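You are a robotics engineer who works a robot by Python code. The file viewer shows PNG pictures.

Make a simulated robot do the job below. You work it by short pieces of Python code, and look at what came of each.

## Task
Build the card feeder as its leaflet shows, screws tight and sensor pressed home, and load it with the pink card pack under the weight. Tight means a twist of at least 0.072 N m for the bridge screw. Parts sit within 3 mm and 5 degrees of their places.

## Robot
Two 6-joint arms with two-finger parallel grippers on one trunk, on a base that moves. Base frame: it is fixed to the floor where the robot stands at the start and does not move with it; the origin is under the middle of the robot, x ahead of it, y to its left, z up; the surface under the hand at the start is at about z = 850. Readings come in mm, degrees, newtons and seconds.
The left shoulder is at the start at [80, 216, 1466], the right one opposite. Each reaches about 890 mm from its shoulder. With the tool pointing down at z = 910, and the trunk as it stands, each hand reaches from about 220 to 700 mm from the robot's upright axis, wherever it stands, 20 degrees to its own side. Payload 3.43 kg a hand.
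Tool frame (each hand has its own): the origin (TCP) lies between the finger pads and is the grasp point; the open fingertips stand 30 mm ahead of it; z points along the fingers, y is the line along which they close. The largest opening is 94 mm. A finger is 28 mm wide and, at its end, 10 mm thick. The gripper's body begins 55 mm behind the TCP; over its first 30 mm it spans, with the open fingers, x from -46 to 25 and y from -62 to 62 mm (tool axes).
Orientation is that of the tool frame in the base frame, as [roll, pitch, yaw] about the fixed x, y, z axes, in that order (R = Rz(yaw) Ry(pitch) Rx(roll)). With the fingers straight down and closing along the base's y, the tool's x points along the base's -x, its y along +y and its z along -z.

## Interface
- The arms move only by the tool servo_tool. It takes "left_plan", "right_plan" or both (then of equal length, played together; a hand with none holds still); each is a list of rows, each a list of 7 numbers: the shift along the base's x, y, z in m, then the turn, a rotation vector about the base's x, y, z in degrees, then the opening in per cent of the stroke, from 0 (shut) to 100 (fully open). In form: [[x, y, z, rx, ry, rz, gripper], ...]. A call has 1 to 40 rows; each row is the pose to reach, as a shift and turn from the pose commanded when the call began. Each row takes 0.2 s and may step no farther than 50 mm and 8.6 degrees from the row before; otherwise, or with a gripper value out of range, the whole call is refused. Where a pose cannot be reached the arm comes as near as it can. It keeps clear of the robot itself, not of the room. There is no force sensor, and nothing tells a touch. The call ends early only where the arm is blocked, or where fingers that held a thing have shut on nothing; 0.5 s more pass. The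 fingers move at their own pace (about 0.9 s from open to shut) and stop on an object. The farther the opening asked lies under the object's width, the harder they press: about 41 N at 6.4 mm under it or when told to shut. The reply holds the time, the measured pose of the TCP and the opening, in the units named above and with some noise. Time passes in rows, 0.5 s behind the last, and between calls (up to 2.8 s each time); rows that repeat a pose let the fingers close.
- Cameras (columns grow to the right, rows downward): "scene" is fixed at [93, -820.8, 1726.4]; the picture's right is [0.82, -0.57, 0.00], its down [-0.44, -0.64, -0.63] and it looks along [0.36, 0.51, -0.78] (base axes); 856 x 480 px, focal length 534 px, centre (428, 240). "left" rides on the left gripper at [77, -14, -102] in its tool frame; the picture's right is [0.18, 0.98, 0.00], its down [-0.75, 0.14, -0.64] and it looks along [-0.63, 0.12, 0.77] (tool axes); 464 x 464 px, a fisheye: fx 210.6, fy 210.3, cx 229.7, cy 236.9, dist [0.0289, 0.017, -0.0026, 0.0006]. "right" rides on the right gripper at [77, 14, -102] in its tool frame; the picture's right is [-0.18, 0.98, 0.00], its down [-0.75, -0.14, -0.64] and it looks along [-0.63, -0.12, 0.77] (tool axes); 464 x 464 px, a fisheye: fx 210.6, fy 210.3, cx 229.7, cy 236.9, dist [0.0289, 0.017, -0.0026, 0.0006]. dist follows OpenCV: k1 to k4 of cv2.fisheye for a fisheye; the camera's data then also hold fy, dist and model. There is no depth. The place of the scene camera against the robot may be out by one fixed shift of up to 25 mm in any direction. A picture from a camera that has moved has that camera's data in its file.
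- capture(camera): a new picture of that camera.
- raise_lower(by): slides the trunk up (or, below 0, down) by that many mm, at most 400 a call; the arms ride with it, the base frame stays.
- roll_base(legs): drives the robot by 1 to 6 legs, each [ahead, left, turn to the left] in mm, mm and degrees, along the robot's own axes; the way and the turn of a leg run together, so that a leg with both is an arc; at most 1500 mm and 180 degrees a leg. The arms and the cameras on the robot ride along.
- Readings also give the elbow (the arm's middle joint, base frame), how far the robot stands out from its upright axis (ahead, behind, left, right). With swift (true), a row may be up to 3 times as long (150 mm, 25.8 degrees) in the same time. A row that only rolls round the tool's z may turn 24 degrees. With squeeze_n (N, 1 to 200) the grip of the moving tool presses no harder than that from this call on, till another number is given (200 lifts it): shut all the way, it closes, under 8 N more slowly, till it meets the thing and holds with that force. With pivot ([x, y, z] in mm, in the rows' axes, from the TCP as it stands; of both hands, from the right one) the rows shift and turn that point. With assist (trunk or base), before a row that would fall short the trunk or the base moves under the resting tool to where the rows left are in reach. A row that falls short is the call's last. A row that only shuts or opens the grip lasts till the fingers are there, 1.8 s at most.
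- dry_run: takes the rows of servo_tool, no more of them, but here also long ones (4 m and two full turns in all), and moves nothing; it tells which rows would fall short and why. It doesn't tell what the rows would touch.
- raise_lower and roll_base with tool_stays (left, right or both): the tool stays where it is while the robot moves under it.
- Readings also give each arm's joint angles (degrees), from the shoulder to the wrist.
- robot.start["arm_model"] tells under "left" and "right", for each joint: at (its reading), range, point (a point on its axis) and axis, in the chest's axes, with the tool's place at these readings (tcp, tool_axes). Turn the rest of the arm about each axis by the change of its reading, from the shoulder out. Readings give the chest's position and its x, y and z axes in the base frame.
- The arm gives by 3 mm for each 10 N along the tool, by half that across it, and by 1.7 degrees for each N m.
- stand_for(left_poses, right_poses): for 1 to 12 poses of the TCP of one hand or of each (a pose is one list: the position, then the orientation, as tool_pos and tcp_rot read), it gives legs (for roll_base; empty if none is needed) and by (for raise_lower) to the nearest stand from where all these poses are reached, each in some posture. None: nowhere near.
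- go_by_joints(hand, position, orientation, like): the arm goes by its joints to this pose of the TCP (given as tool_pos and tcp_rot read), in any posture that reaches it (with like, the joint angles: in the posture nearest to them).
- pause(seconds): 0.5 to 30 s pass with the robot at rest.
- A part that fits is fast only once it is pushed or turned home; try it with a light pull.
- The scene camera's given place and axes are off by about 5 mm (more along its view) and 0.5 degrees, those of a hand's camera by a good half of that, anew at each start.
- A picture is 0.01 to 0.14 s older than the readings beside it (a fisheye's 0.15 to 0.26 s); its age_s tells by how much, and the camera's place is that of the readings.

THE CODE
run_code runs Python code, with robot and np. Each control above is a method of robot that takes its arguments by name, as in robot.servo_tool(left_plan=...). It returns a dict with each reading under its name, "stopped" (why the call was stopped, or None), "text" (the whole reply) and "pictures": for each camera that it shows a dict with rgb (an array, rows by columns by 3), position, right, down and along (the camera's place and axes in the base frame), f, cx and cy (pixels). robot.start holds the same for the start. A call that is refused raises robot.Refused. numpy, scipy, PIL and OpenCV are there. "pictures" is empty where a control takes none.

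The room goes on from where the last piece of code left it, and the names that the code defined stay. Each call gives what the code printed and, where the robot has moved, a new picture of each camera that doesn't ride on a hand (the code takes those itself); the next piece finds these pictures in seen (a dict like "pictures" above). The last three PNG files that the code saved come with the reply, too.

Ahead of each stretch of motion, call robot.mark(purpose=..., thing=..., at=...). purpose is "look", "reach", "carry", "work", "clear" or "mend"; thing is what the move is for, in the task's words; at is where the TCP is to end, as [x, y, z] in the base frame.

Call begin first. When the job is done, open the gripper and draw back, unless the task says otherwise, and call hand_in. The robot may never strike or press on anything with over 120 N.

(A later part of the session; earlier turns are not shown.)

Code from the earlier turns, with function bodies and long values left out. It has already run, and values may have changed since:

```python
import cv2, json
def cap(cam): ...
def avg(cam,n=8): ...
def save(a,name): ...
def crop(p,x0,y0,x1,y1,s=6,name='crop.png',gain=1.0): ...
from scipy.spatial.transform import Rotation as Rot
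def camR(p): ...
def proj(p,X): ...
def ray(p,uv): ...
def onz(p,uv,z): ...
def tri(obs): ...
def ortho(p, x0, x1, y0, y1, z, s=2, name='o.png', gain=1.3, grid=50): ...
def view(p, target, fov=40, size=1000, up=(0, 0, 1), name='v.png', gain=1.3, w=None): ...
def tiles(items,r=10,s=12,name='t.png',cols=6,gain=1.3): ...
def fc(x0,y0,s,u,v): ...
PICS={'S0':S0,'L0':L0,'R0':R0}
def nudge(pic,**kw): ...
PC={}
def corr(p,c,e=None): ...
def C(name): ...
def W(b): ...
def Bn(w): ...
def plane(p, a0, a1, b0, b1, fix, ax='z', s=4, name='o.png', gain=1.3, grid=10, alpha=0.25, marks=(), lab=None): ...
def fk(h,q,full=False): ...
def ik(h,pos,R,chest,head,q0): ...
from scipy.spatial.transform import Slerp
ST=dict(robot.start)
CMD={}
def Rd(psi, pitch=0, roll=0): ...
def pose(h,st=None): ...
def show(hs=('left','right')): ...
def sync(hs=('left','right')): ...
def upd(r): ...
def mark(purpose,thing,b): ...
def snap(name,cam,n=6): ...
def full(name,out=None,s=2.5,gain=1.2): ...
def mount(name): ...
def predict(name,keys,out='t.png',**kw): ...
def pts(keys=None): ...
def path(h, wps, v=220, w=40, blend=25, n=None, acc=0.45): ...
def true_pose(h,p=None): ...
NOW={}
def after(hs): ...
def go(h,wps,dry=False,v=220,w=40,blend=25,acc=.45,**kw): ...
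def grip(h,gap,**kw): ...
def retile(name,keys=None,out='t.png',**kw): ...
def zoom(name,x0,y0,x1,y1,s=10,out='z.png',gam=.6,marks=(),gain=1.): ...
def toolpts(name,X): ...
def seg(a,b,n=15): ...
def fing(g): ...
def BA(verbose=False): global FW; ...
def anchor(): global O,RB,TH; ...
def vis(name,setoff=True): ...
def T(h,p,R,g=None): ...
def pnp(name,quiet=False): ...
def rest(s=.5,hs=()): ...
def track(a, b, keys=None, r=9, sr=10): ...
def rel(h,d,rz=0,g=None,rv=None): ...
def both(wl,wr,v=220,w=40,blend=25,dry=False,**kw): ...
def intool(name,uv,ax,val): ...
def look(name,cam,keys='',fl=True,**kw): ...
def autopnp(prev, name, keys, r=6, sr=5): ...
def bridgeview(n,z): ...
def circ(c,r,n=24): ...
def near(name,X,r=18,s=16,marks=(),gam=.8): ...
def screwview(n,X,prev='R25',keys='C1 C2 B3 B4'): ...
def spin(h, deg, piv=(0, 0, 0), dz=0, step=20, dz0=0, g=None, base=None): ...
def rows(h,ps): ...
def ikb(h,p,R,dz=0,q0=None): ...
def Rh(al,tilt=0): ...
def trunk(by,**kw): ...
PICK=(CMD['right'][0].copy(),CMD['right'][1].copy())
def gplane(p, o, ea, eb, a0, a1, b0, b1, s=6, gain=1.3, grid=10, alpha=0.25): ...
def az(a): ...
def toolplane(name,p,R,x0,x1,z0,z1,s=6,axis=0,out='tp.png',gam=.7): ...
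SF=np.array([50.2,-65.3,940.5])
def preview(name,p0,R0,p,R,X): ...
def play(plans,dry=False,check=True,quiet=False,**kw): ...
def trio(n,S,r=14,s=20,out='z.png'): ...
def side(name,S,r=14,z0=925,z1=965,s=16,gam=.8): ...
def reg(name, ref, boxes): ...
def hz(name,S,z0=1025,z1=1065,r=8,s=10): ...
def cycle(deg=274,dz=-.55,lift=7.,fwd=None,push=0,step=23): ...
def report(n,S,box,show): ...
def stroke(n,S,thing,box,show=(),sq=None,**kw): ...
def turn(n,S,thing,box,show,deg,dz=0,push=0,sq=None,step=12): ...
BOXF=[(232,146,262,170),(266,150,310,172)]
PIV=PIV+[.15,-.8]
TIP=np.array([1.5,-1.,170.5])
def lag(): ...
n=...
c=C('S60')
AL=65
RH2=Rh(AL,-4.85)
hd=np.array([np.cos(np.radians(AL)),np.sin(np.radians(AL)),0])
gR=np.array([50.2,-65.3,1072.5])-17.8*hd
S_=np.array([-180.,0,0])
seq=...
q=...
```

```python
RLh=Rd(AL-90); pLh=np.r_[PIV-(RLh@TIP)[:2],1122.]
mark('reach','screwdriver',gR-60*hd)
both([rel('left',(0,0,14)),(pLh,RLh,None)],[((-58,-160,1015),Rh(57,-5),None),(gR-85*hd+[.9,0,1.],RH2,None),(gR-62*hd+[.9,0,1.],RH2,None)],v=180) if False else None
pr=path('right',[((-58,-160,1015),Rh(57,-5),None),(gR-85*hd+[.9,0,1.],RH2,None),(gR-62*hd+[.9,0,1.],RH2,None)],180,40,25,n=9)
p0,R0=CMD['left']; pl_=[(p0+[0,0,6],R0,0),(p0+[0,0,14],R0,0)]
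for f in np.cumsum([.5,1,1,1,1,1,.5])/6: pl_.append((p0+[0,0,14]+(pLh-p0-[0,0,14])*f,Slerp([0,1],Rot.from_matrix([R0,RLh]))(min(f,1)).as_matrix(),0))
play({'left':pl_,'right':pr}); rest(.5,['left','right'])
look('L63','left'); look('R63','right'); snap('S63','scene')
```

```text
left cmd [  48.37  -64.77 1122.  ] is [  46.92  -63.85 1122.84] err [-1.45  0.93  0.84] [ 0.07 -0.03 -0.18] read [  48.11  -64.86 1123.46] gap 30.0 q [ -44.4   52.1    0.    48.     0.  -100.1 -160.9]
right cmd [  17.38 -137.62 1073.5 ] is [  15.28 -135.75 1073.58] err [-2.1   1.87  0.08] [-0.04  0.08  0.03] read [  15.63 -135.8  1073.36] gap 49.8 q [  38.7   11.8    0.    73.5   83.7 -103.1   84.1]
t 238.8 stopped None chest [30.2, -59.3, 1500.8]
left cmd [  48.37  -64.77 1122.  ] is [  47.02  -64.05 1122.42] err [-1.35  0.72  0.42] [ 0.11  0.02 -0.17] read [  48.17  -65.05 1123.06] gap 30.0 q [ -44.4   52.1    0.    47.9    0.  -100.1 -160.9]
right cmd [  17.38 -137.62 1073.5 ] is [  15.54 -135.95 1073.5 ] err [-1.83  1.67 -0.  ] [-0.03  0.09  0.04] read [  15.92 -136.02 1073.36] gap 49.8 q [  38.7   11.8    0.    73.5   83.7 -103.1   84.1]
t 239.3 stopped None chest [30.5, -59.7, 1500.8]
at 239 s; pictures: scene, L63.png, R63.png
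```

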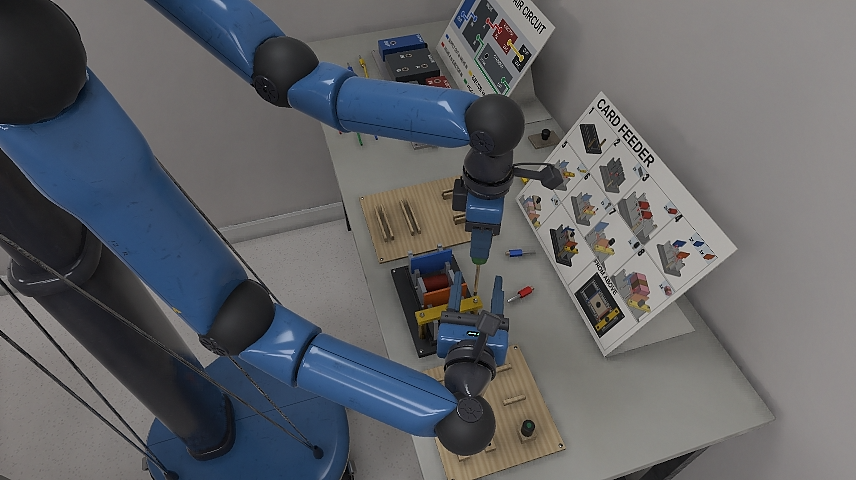

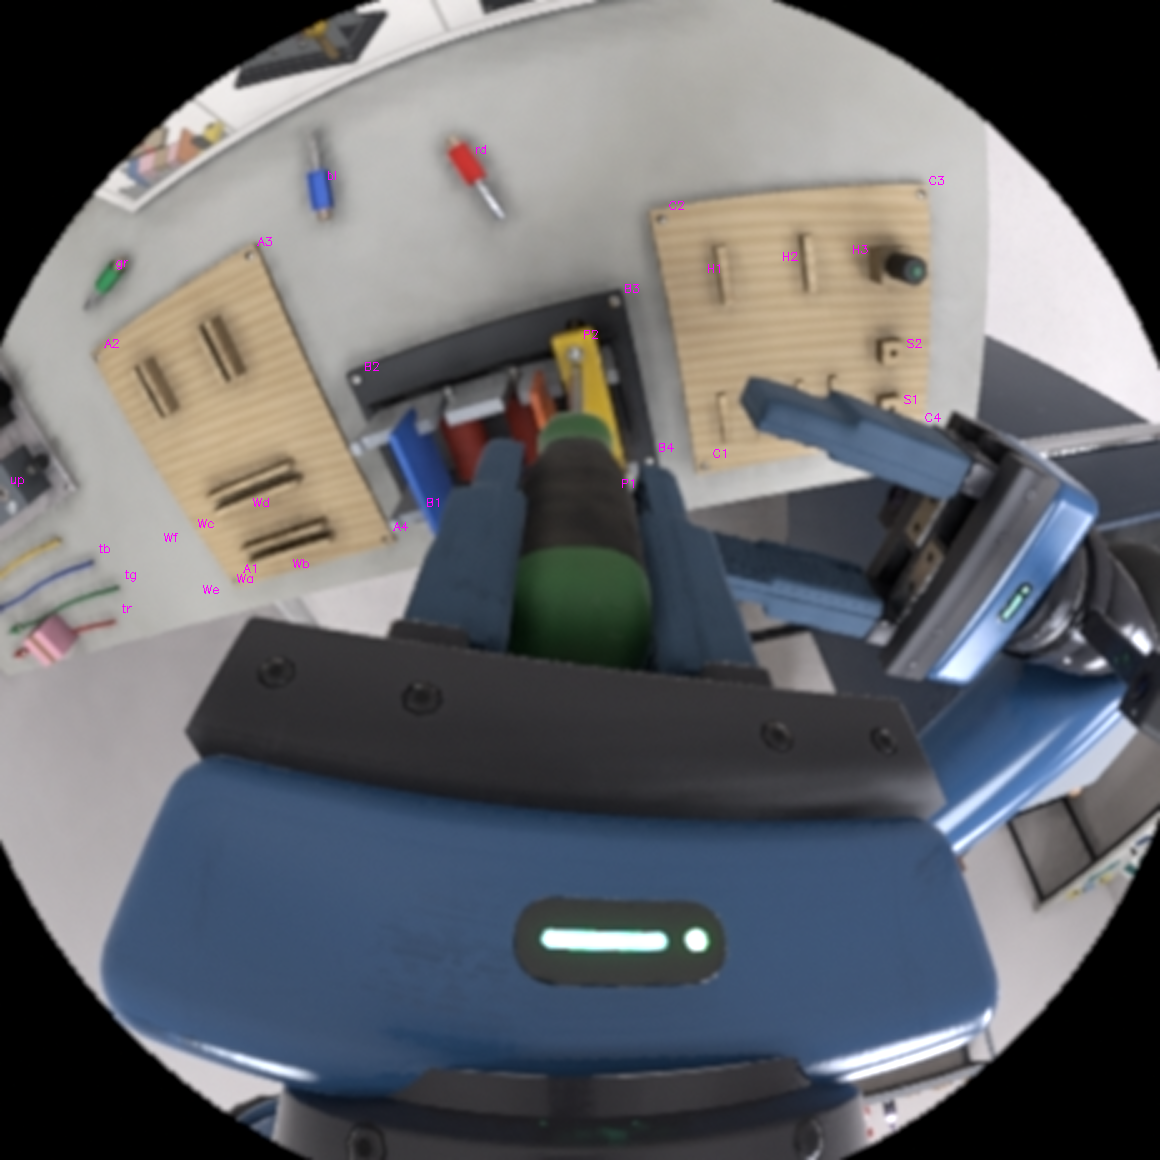

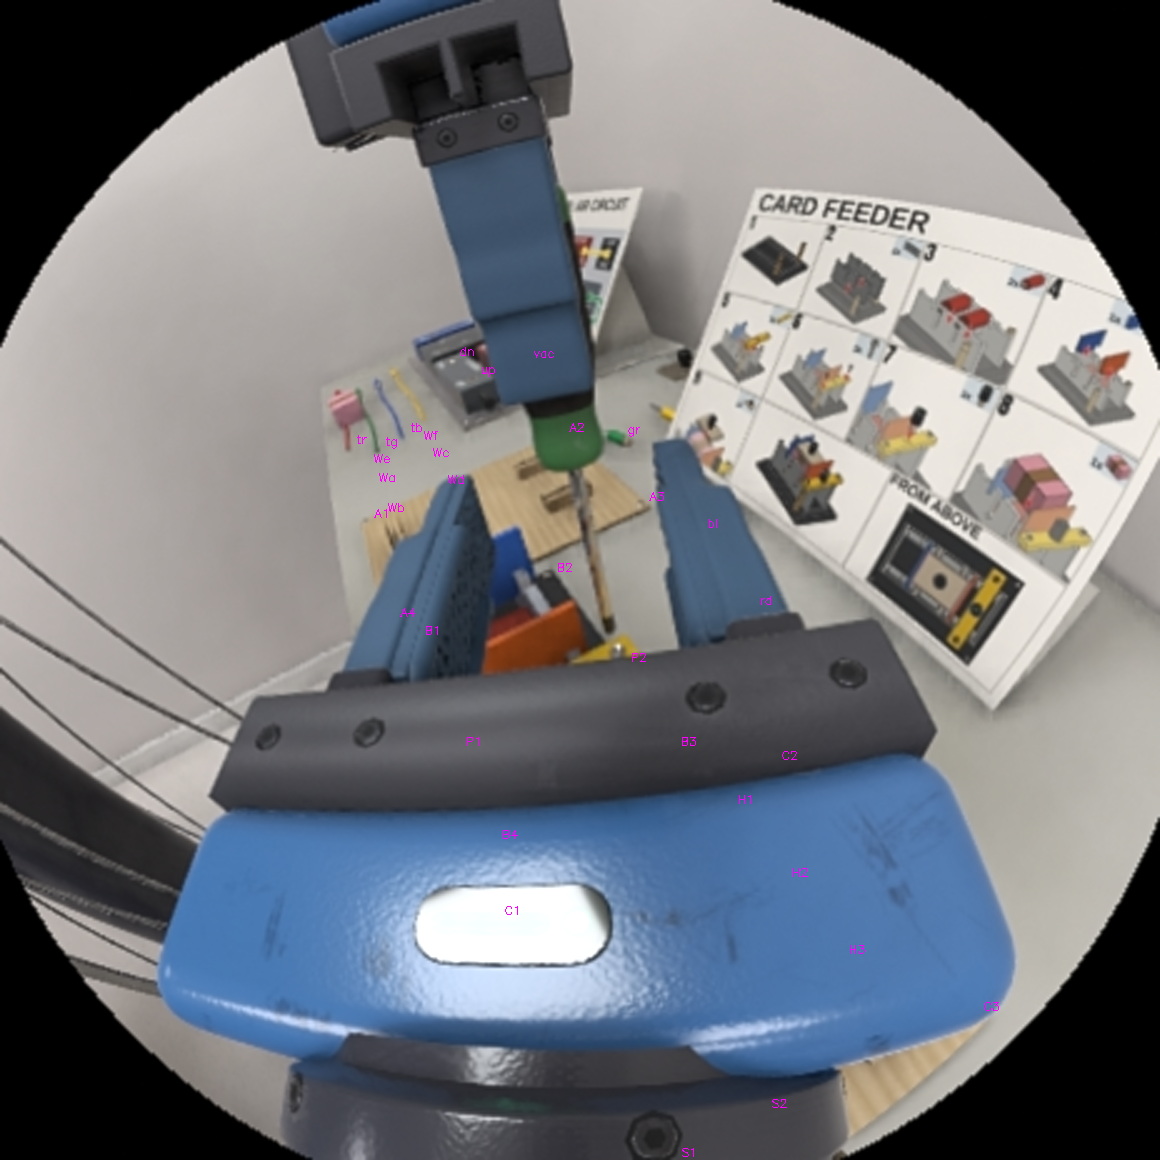

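```python
def front(name,dist,Rc,al,s=8):
    # upright plane at dist ahead of the TCP, in coordinates relative to the TCP
    p,R_=true_pose('right',corr(PICS[name],PC[name])); h=np.array([np.cos(np.radians(al)),np.sin(np.radians(al)),0]); e=np.array([h[1],-h[0],0])
    Z,X=np.meshgrid(np.arange(45,-45,-1/s),np.arange(-30,30,1/s),indexing='ij')
    P=p+dist[0]*h+X[...,None]*e+(Z+dist[1])[...,None]*np.array([0,0,1.])
    uv=proj(C(name),W(P)).astype(np.float32); a=cv2.remap(C(name)['rgb'].astype(np.float32),uv[...,0],uv[...,1],cv2.INTER_CUBIC)
    a=(255*(np.clip(a,0,255)/255)**.7).astype(np.uint8).copy()
    for x in range(-30,30,10): cv2.line(a,((x+30)*s,0),((x+30)*s,a.shape[0]),(255,0,0) if x==0 else (0,200,200),1)
    for z in range(-40,45,10): cv2.line(a,(0,(45-z)*s),(a.shape[1],(45-z)*s),(255,0,0) if z==0 else (0,200,200),1)
    return a
save(np.hstack([front('R38',(84.65+17.8,-7.7),None,35),front('R63',(62+17.8,0),None,65)]),'f.png')
```

```text
at 239 s; pictures: f.png
```

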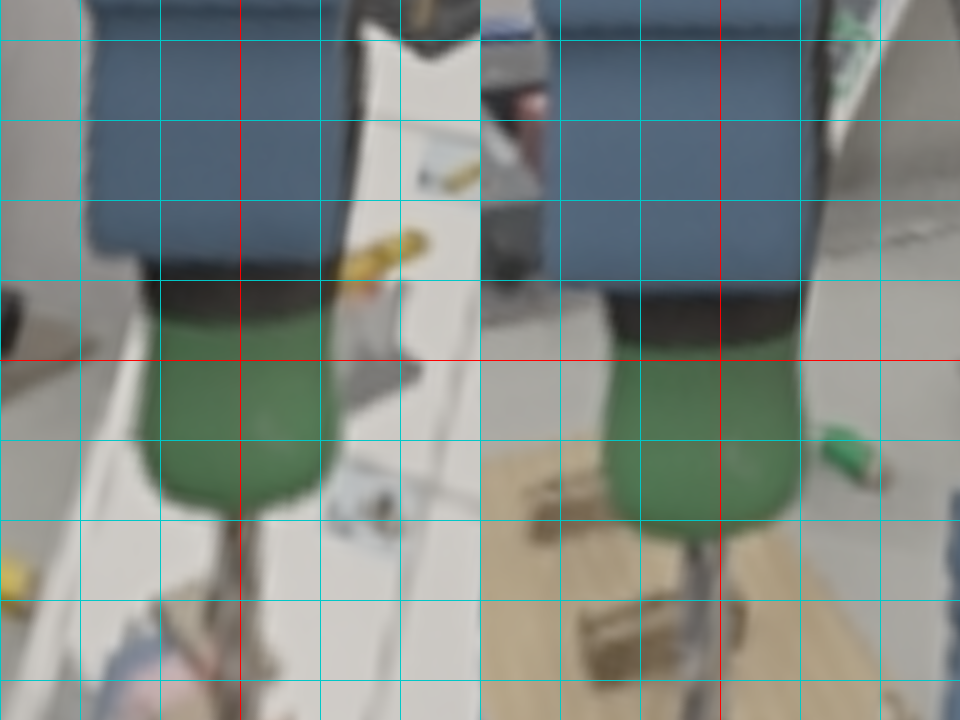

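```python
lf=np.array([-hd[1],hd[0],0]); tg=CMD['right'][0]+59.5*hd+1.8*lf+[0,0,-2.7]
mark('reach','screwdriver',tg)
pr=path('right',[(tg-35*hd,None,None),(tg,None,None)],v=130); pr+=[(tg,RH2,0)]
play({'right':pr})
look('R64','right'); 
```

```text
right cmd [  40.89  -82.94 1070.8 ] is [  40.55  -82.62 1069.99] err [-0.34  0.31 -0.81] [-0.05  0.27 -0.07] read [  40.27  -82.22 1072.76] gap 26.5 q [ 30.8   9.8   0.   75.7  84.5 -95.1  85.3]
t 241.6 stopped None chest [28.9, -61.4, 1501.4]
at 242 s; pictures: scene, R64.png
```

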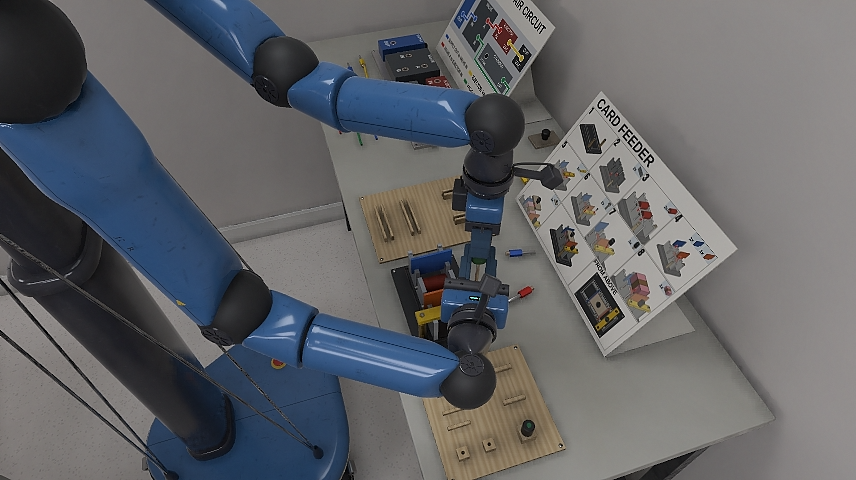

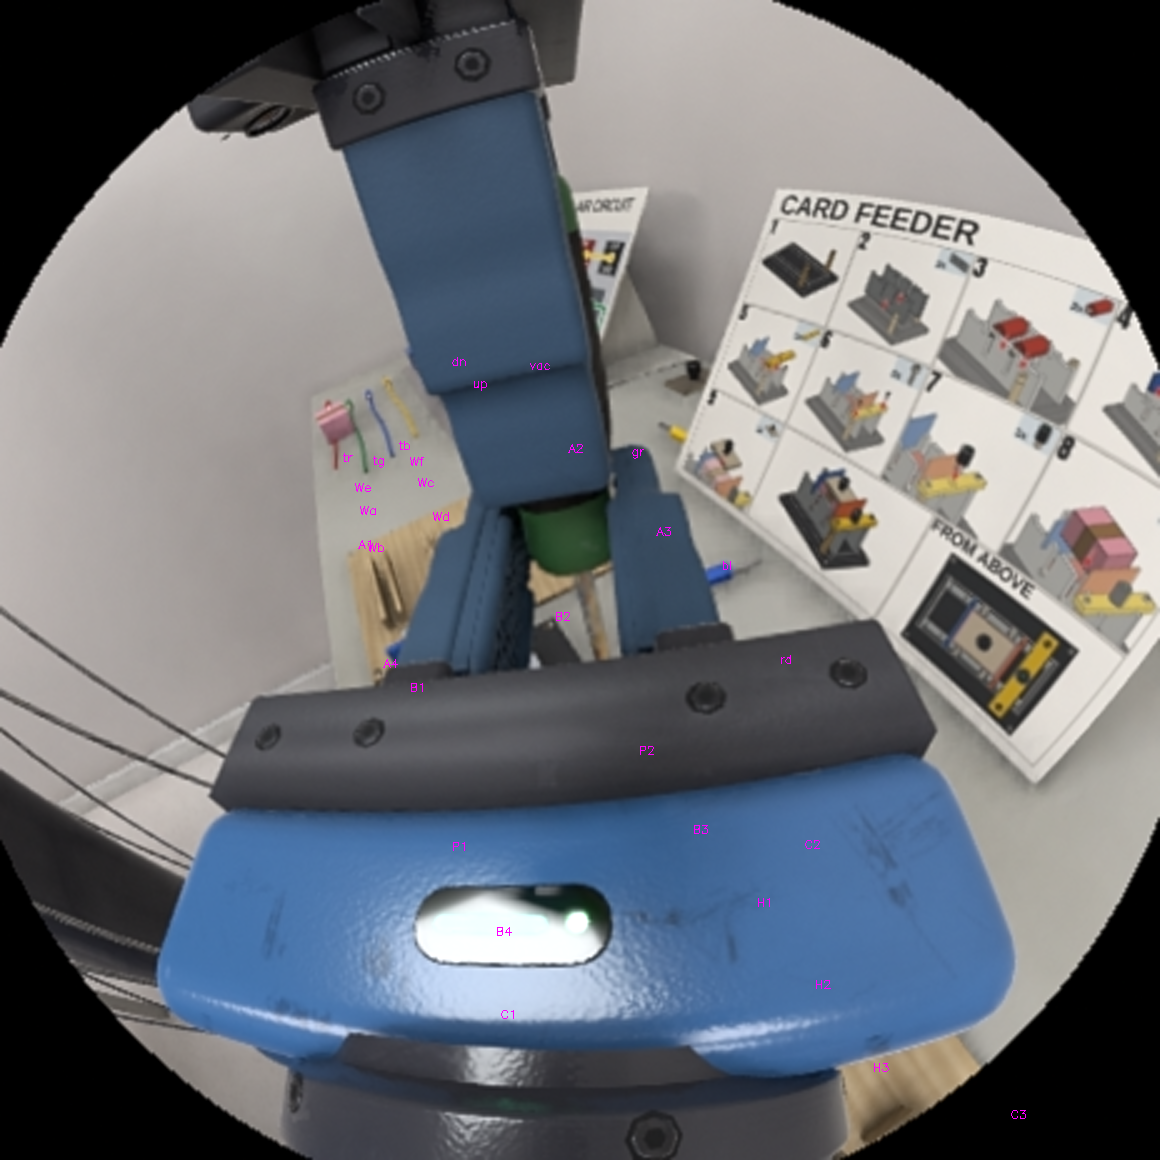

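```python
mark('clear','screwdriver',CMD['left'][0])
grip('left',56)
pl_=path('left',[(CMD['left'][0]+48*lf+[0,0,4],None,56),((-15,150,1040),Rd(10),72),((-90,500,1020),Rd(55),72),((-245,722,1000),Rd(90),72)],v=300,w=42,blend=12)
n=len(pl_); print(n)
pr=[(*CMD['right'],0)]*3+path('right',[((18,-235,985),Rd(90),None)],n=n-3)
mark('carry','screwdriver back to its place',(18,-235,985))
play({'left':pl_,'right':pr})
look('R65','right'); look('L65','left'); snap('S65','scene')
```

```text
left cmd [  48.37  -64.77 1122.  ] is [  47.34  -66.27 1121.94] err [-1.02 -1.5  -0.06] [ 0.02 -0.17  0.05] read [  49.51  -64.31 1121.86] gap 55.8 q [ -44.4   52.3    0.    47.8   -0.1  -99.9 -160.7]
t 243.3 stopped None chest [28.9, -61.4, 1501.5]
18
Traceback (most recent call last):
  File "code113", line 7, in <module>
    play({'left':pl_,'right':pr})
    ~~~~^^^^^^^^^^^^^^^^^^^^^^^^^
  File "code84", line 8, in play
    r=upd(robot.servo_tool(**a,**kw)); globals()['LAST']=r
          ~~~~~~~~~~~~~~~~^^^^^^^^^^
Refused: row 4 steps farther than a row can; nothing moved
at 243 s; pictures: scene
```

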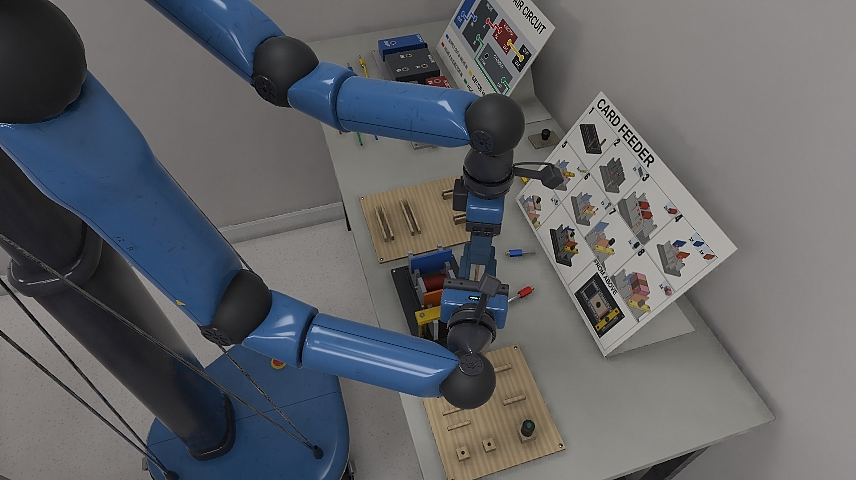

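```python
pl_=path('left',[(CMD['left'][0]+52*lf+[0,0,4],None,56),((-15,150,1040),Rd(10),72),((-90,500,1020),Rd(55),72),((-245,722,1000),Rd(90),72)],v=243,w=42,blend=12)
n=len(pl_); print(n,[np.round(p[0]).tolist() for p in pl_[:5]])
pr=[(*CMD['right'],0)]*3+path('right',[((18,-235,985),Rd(90),None)],n=n-3)
play({'left':pl_,'right':pr})
look('R65','right'); look('L65','left'); snap('S65','scene')
```

```text
21 [[38.0, -60.0, 1123.0], [9.0, -46.0, 1125.0], [-2.0, -8.0, 1110.0], [-5.0, 36.0, 1091.0], [-9.0, 79.0, 1072.0]]
left cmd [-245.  722. 1000.] is [-246.6   720.39 1000.02] err [-1.6  -1.61  0.02] [ 0.03  0.01 -0.16] read [-245.91  720.8  1001.26] gap 72.2 q [  65.7    4.8    0.   102.9    0.  -107.8 -155.9]
right cmd [  18. -235.  985.] is [  17.95 -234.41  986.05] err [-0.05  0.59  1.05] [-0.21  0.09 -0.12] read [  17.75 -235.68  983.56] gap 26.5 q [  22.9   16.     0.    85.3   -0.2 -101.3   67.2]
t 248.1 stopped None chest [28.8, -61.7, 1501.4]
at 248 s; pictures: scene, R65.png, L65.png
```

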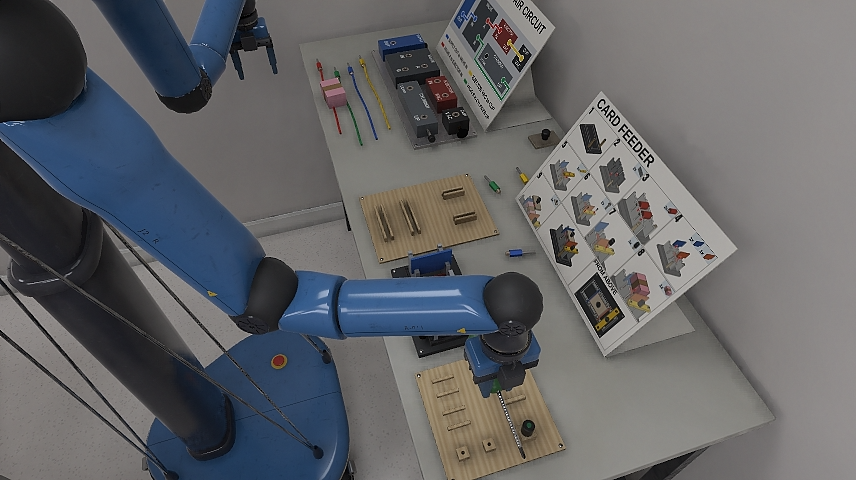

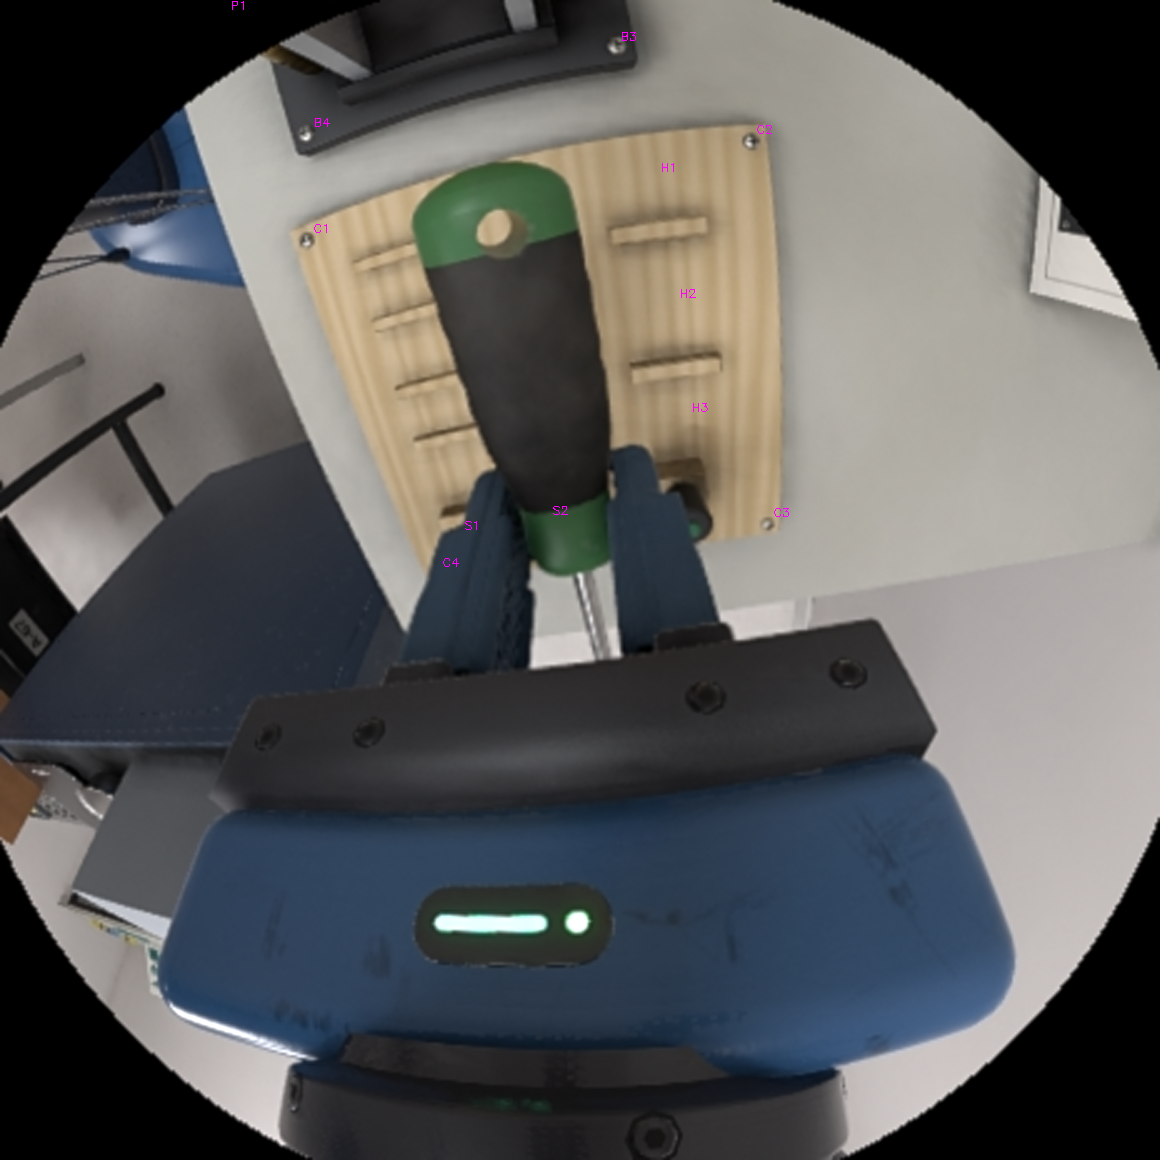

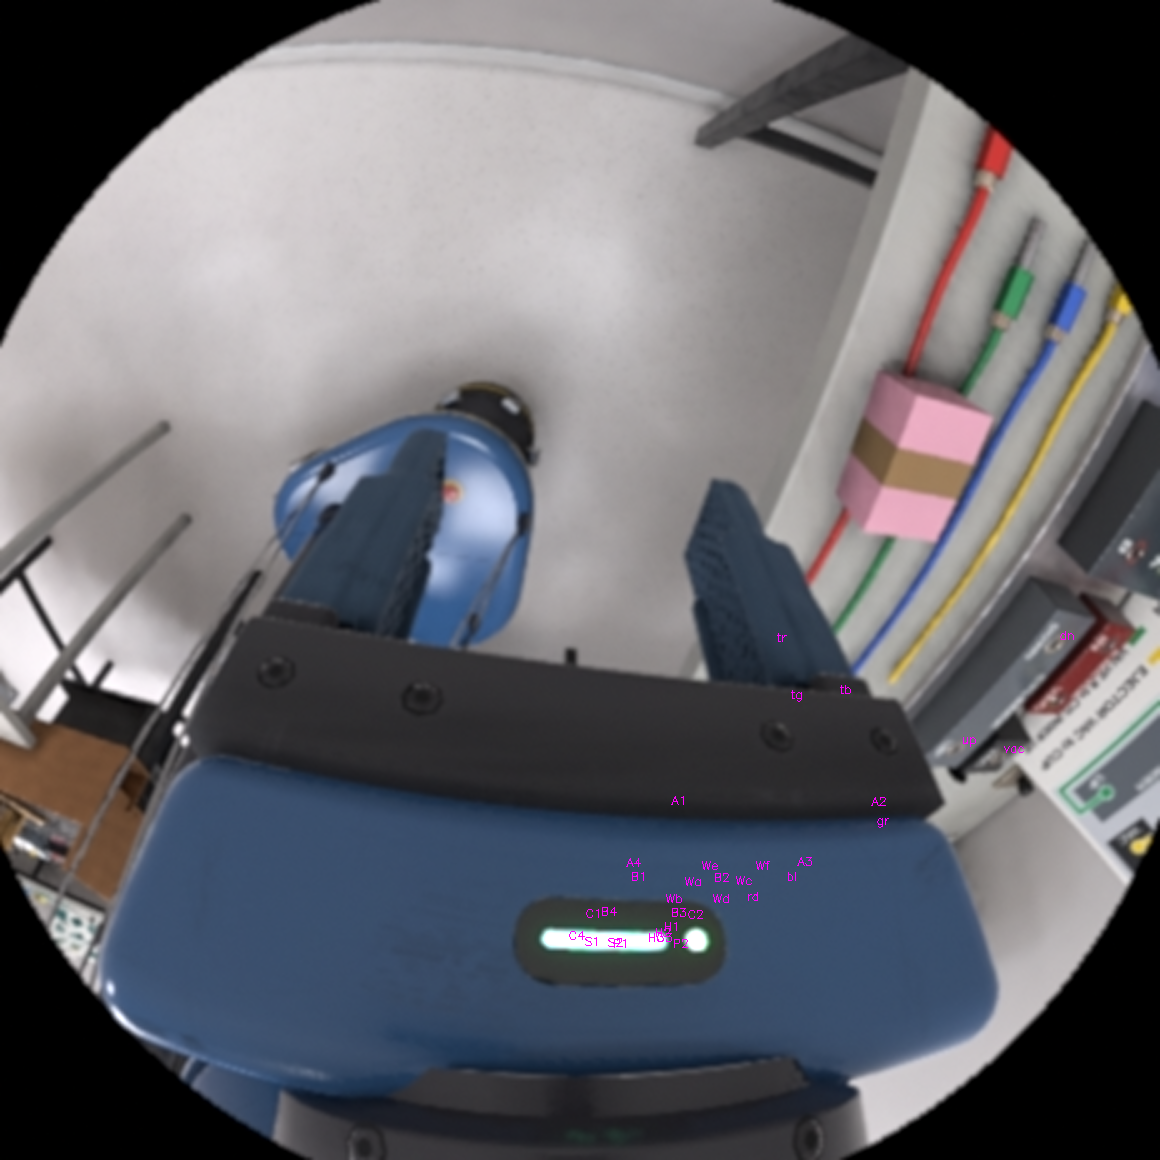

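```python
rest(.5); look('L65','left',fl=False); look('R65','right',fl=False)
E0={h:(NOW[h][0].copy(),NOW[h][1].copy()) for h in NOW}; ch0=(np.array(ST['chest position']),np.array(ST['chest axes']))
mark('carry','screwdriver back to its place',(198,-235,985))
r=upd(robot.roll_base(legs=[[180,0,0]])); print(r['text'])
rest(.5)
for h in CMD: print(h,NOW[h][0],NOW[h][0]-E0[h][0],np.degrees(Rot.from_matrix(NOW[h][1]@CMD[h][1].T).as_rotvec()),pose(h)[0])
look('R66','right'); look('L66','left'); snap('S66','scene')
```

```text
t 248.6 stopped None chest [28.8, -61.2, 1501.4]
t: 251.2
left_tool_pos: [595.9, 351.5, 999.5]
left_tcp_rot: [-179.8, -0.1, 72.5]
left_finger_gap: 72.2
left_joint angles: [65.7, 4.8, 0.0, 103.0, 0.0, -107.8, -155.9]
left_elbow: [385.7, 116.7, 1141.9]
right_tool_pos: [560.8, -639.5, 983.7]
right_tcp_rot: [-179.9, 0.2, 72.5]
right_finger_gap: 26.5
right_joint angles: [23.0, 16.0, 0.0, 85.4, -0.2, -101.4, 67.2]
right_elbow: [318.3, -430.2, 1165.5]
trunk travel left (down, up): [-833.0, 7.0]
robot x, y, heading: [200.1, -113.7, -17.5]
stands out: [550.0, 369.0, 667.0, 443.0]
chest position: [202.2, -113.7, 1502.6]
chest axes: [[0.9546, -0.298, -0.0013], [0.298, 0.9546, 0.0], [0.0013, -0.0004, 1.0]]
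t 251.8 stopped None chest [202.2, -113.3, 1501.8]
left [ -67.46  720.75 1000.11] [179.06  -0.02   0.1 ] [-0.04  0.09  0.  ] [-66.33 722.55 999.76]
right [ 198.8  -233.68  984.73] [180.99   0.53  -1.47] [-0.2   0.11  0.01] [ 196.56 -232.81  984.56]
at 252 s; pictures: scene, R66.png, L66.png
```

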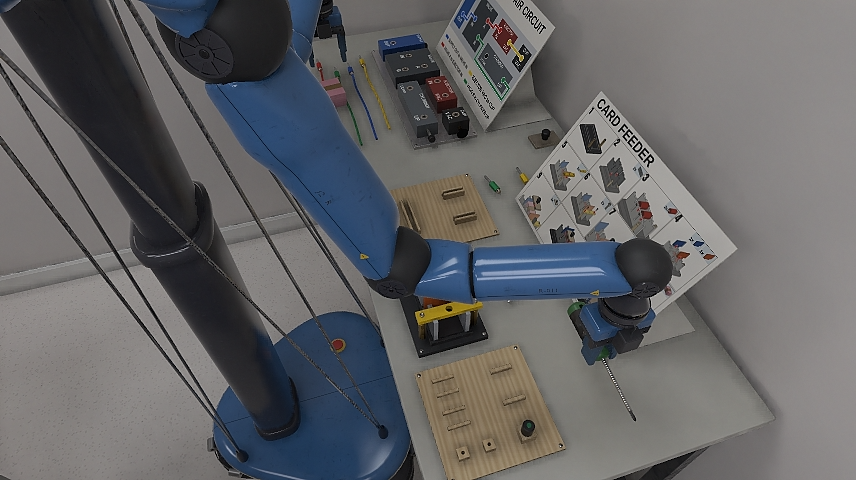

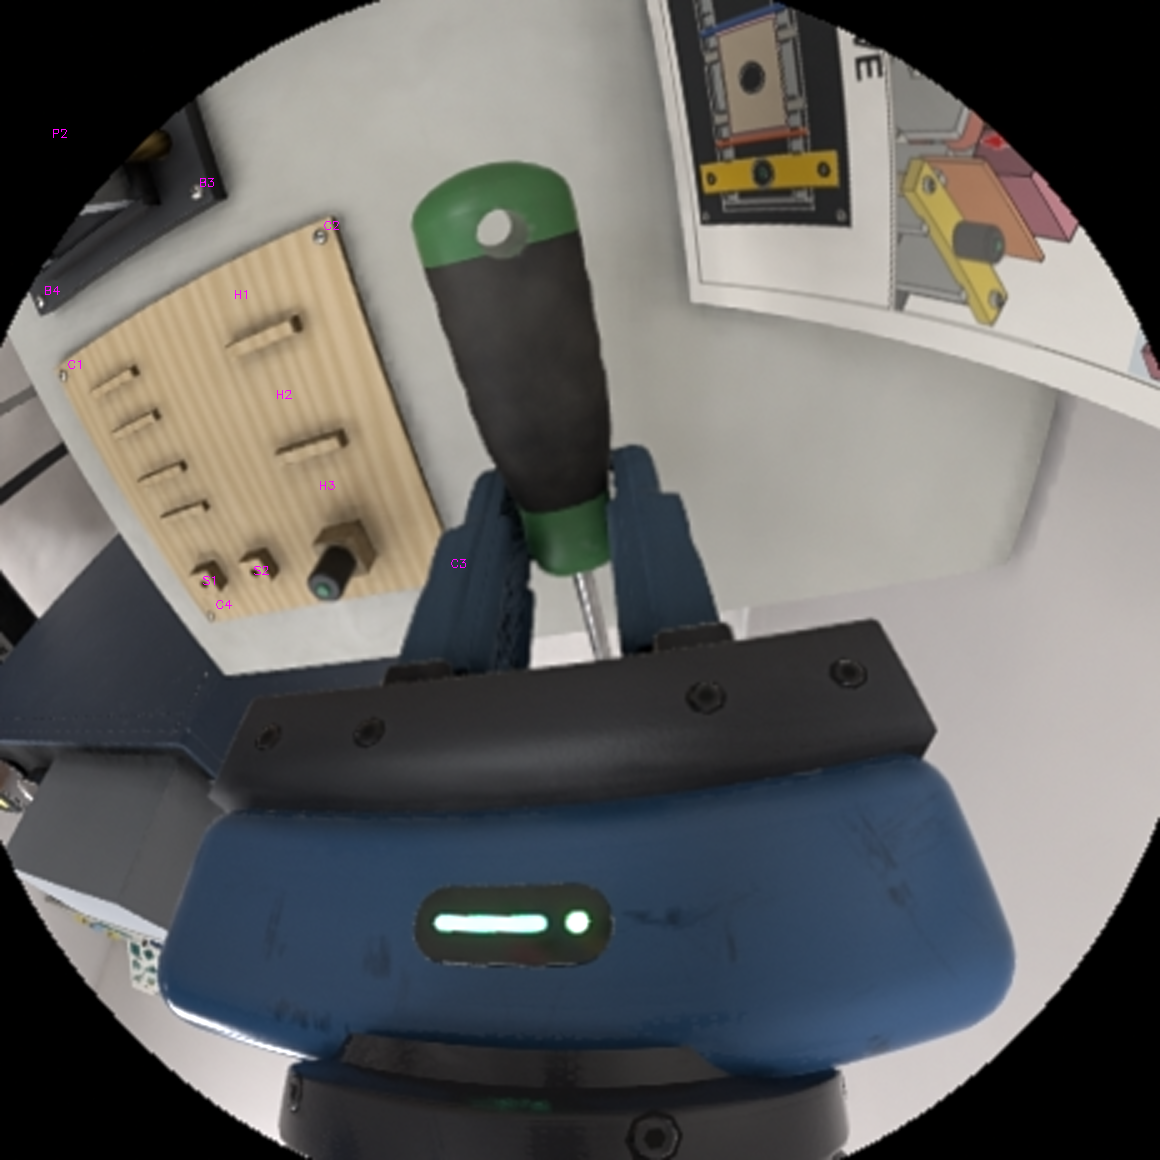

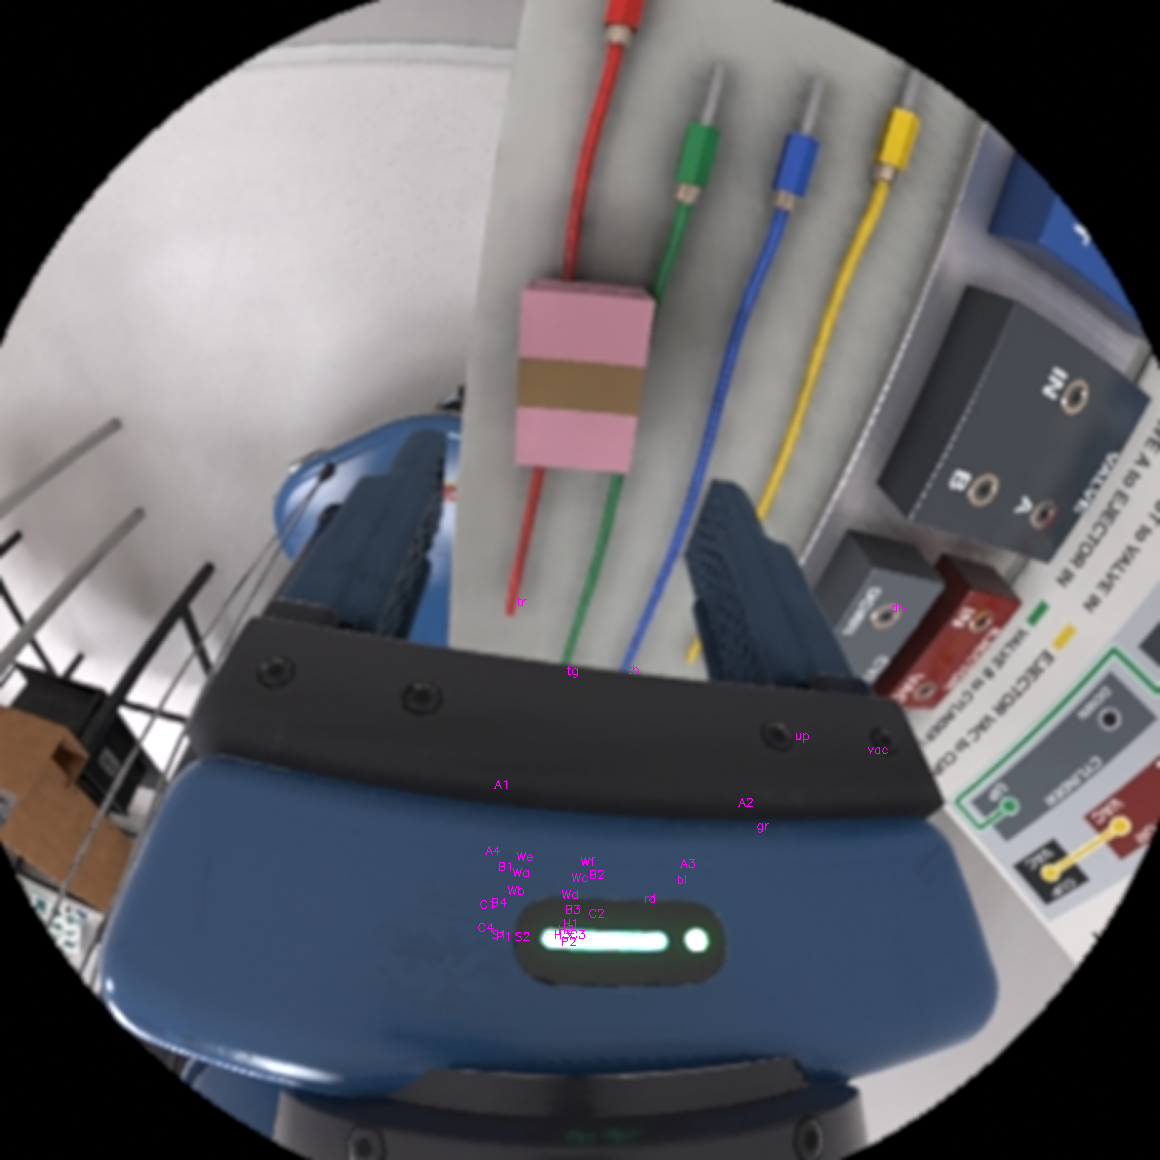

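```python
CMD['right']=(CMD['right'][0]+[180.5,1,0],CMD['right'][1]); CMD['left']=(CMD['left'][0]+[179,0,0],CMD['left'][1])
autopnp('R25','R65','B3 B4 C1 C2'); vis('R65',False)
autopnp('R65','R66','B3 B4 C1 C2'); vis('R66')
print(PICK)
save(np.hstack([zoom(k,150,50,290,280,4.5,None,gam=.6) for k in ('R35','R36','R66')]),'h.png')
SE=np.array([60,-290,890.])
save(np.vstack([np.hstack([near(k,SE,24,12) for k in ks]) for ks in (('R66','R39','R40'),('L39','L63','R14'))]),'z.png')
```

```text
B3(-0.9,0.1) B4(0.4,-0.2) C1(0.3,0.0) C2(0.1,-0.0)
R65 seen tcp [  18.07 -233.84  985.36] psi 89.87 lean [-0.01 -0.17] tip [  18.06 -233.93  955.36] | vs reading [ 0.28  0.36 -0.83] [ 0.01 -0.05  0.01]
B4(-0.2,0.0) C1(0.0,-0.0)
R66 seen tcp [ 198.47 -233.38  984.98] psi 89.98 lean [-0.16 -0.17] tip [ 198.39 -233.47  954.98] | vs reading [-0.32  0.29  0.26] [ 0.03  0.06 -0.02]
(array([ 198.6, -235. ,  881.9]), array([[-0.,  1.,  0.],
       [ 1.,  0.,  0.],
       [ 0.,  0., -1.]]))
at 252 s; pictures: h.png, z.png
```

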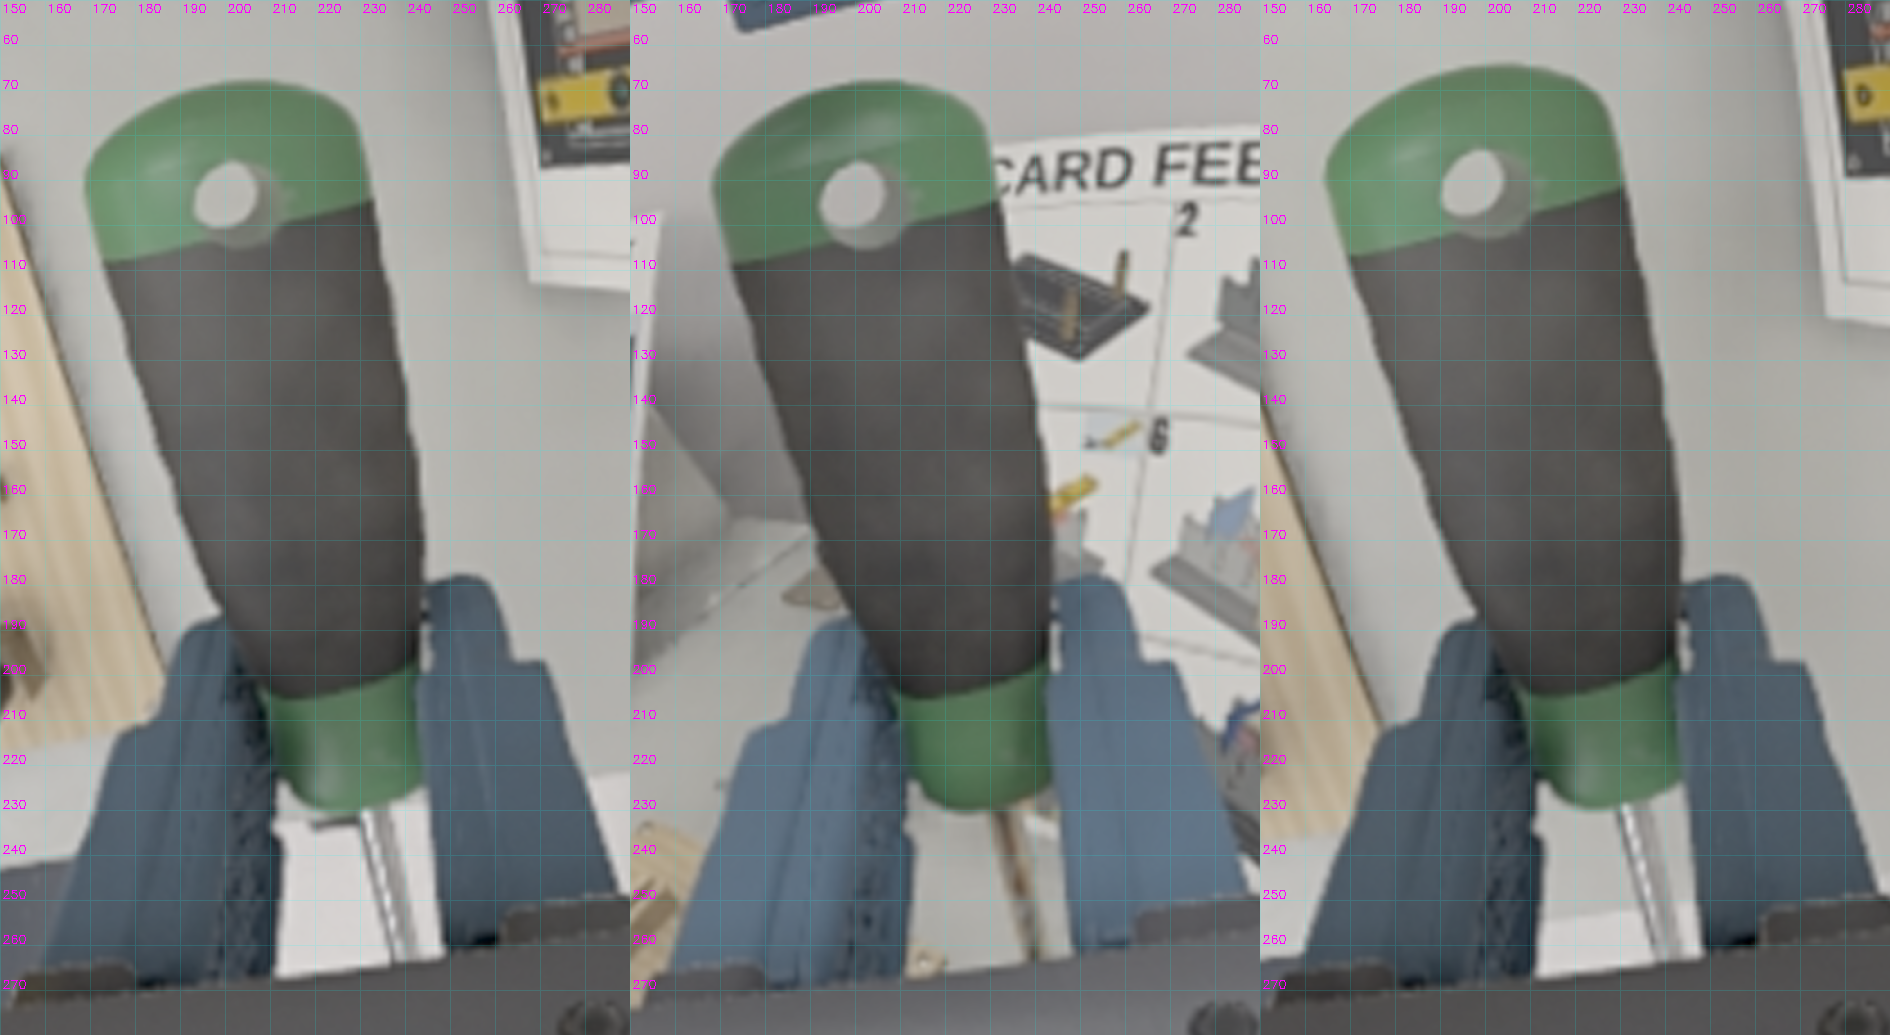

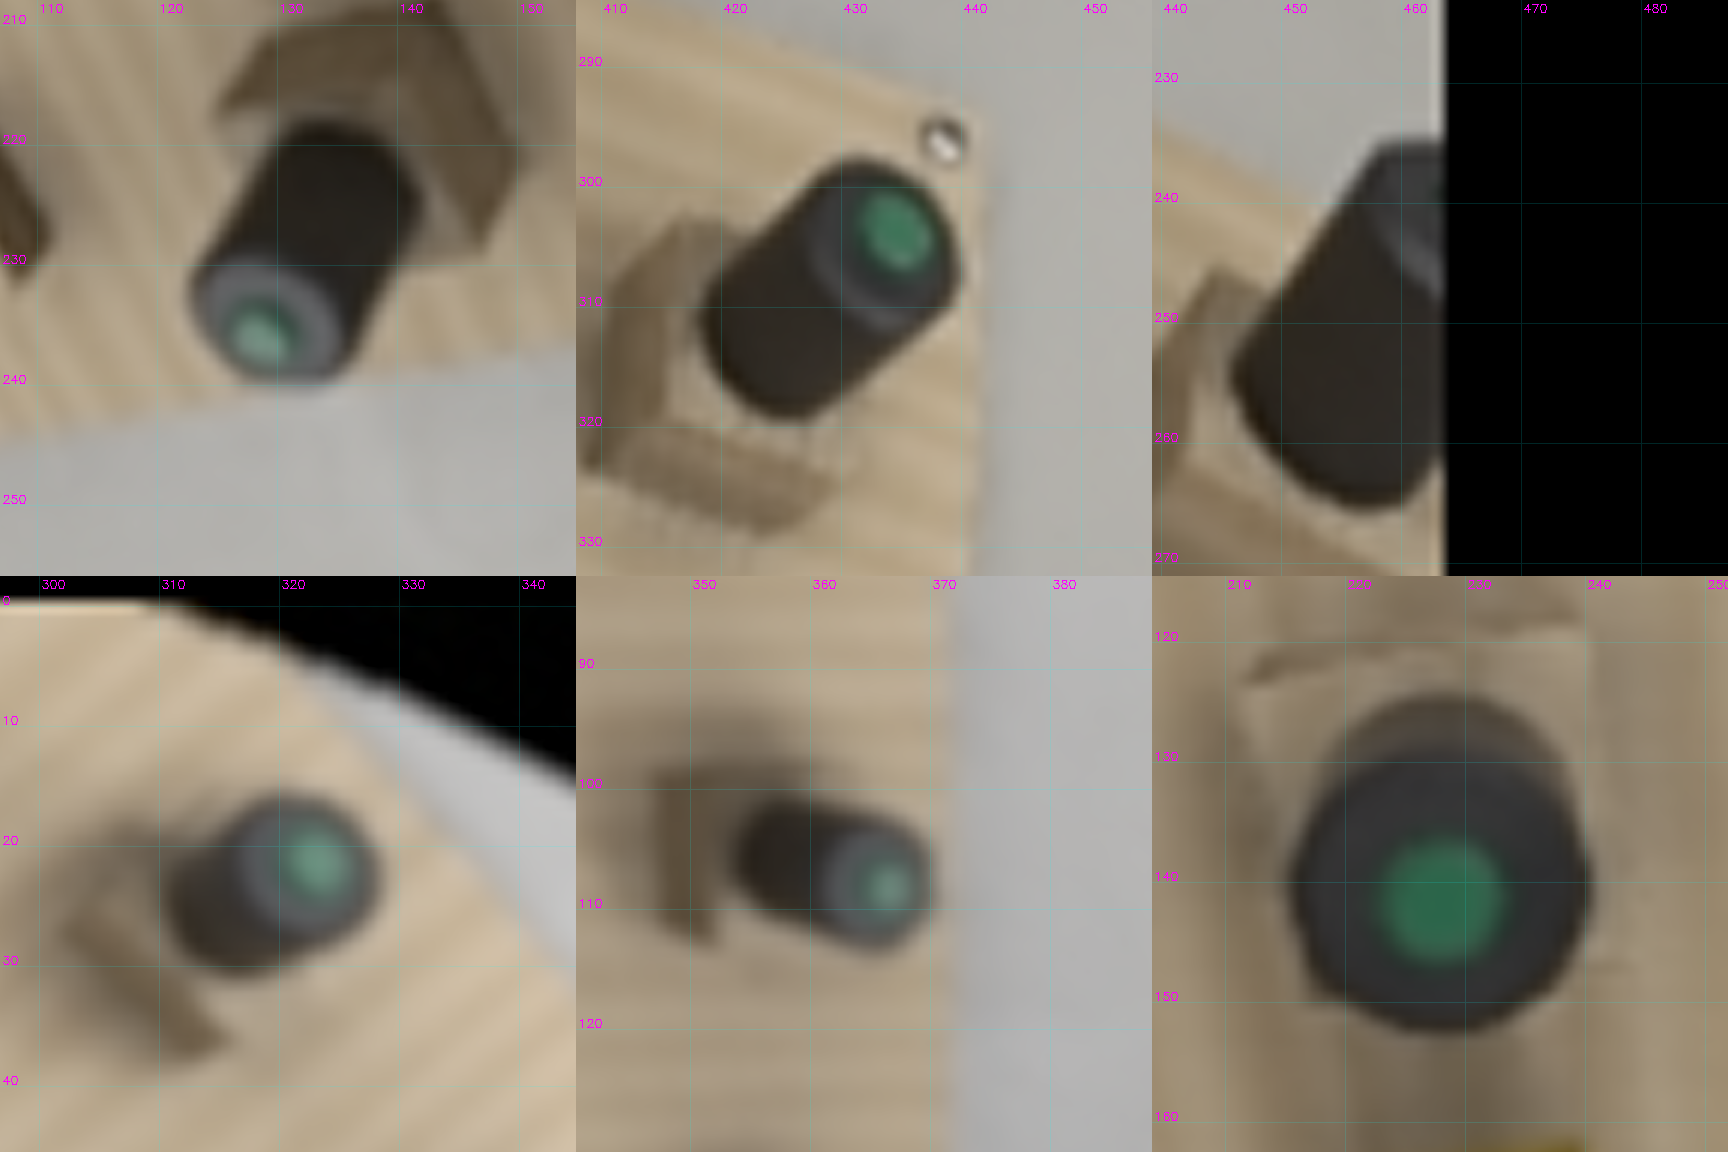

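```python
autopnp('L40','L39','A3 B2 B3 B4 C2 C4'); 
predict('R66','B3 B4 C1 C2 C4'.split(),'t.png')
ob=[(C(k),uv) for k,uv in dict(R66=(128.6,236.0),R39=(434.7,303.6),L39=(323.3,21.1),L63=(366.5,108.4),R14=(228.0,141.6)).items()]
X,e=tri(ob); SE=Bn(X); print(SE,np.round(e,1).tolist())
m=circ([SE[0],SE[1],SE[2]-2],9)+circ([SE[0],SE[1],SE[2]-27],9)+[SE]
save(np.vstack([np.hstack([near(k,SE-[0,0,10],24,12,marks=m) for k in ks]) for ks in (('R66','R39','R40'),('L39','R23','R14'))]),'z.png')
a=view(C('R66'),W((330,-120,985)),60,900,name=None)['rgb']
crop(C('R39'),290,100,400,170,12,'c1.png',1.1)
```

```text
A3(0.0,-0.2) B2(-0.1,0.2) B3(0.2,-0.4) B4(0.1,0.2) C2(-0.2,-0.4) C4(0.0,0.0)
[  59.7  -288.97  899.3 ] [[-0.8, -0.1], [0.5, 1.2], [-0.5, 0.1], [0.5, -1.2], [0.4, 0.8]]
at 252 s; pictures: t.png, z.png, c1.png
```

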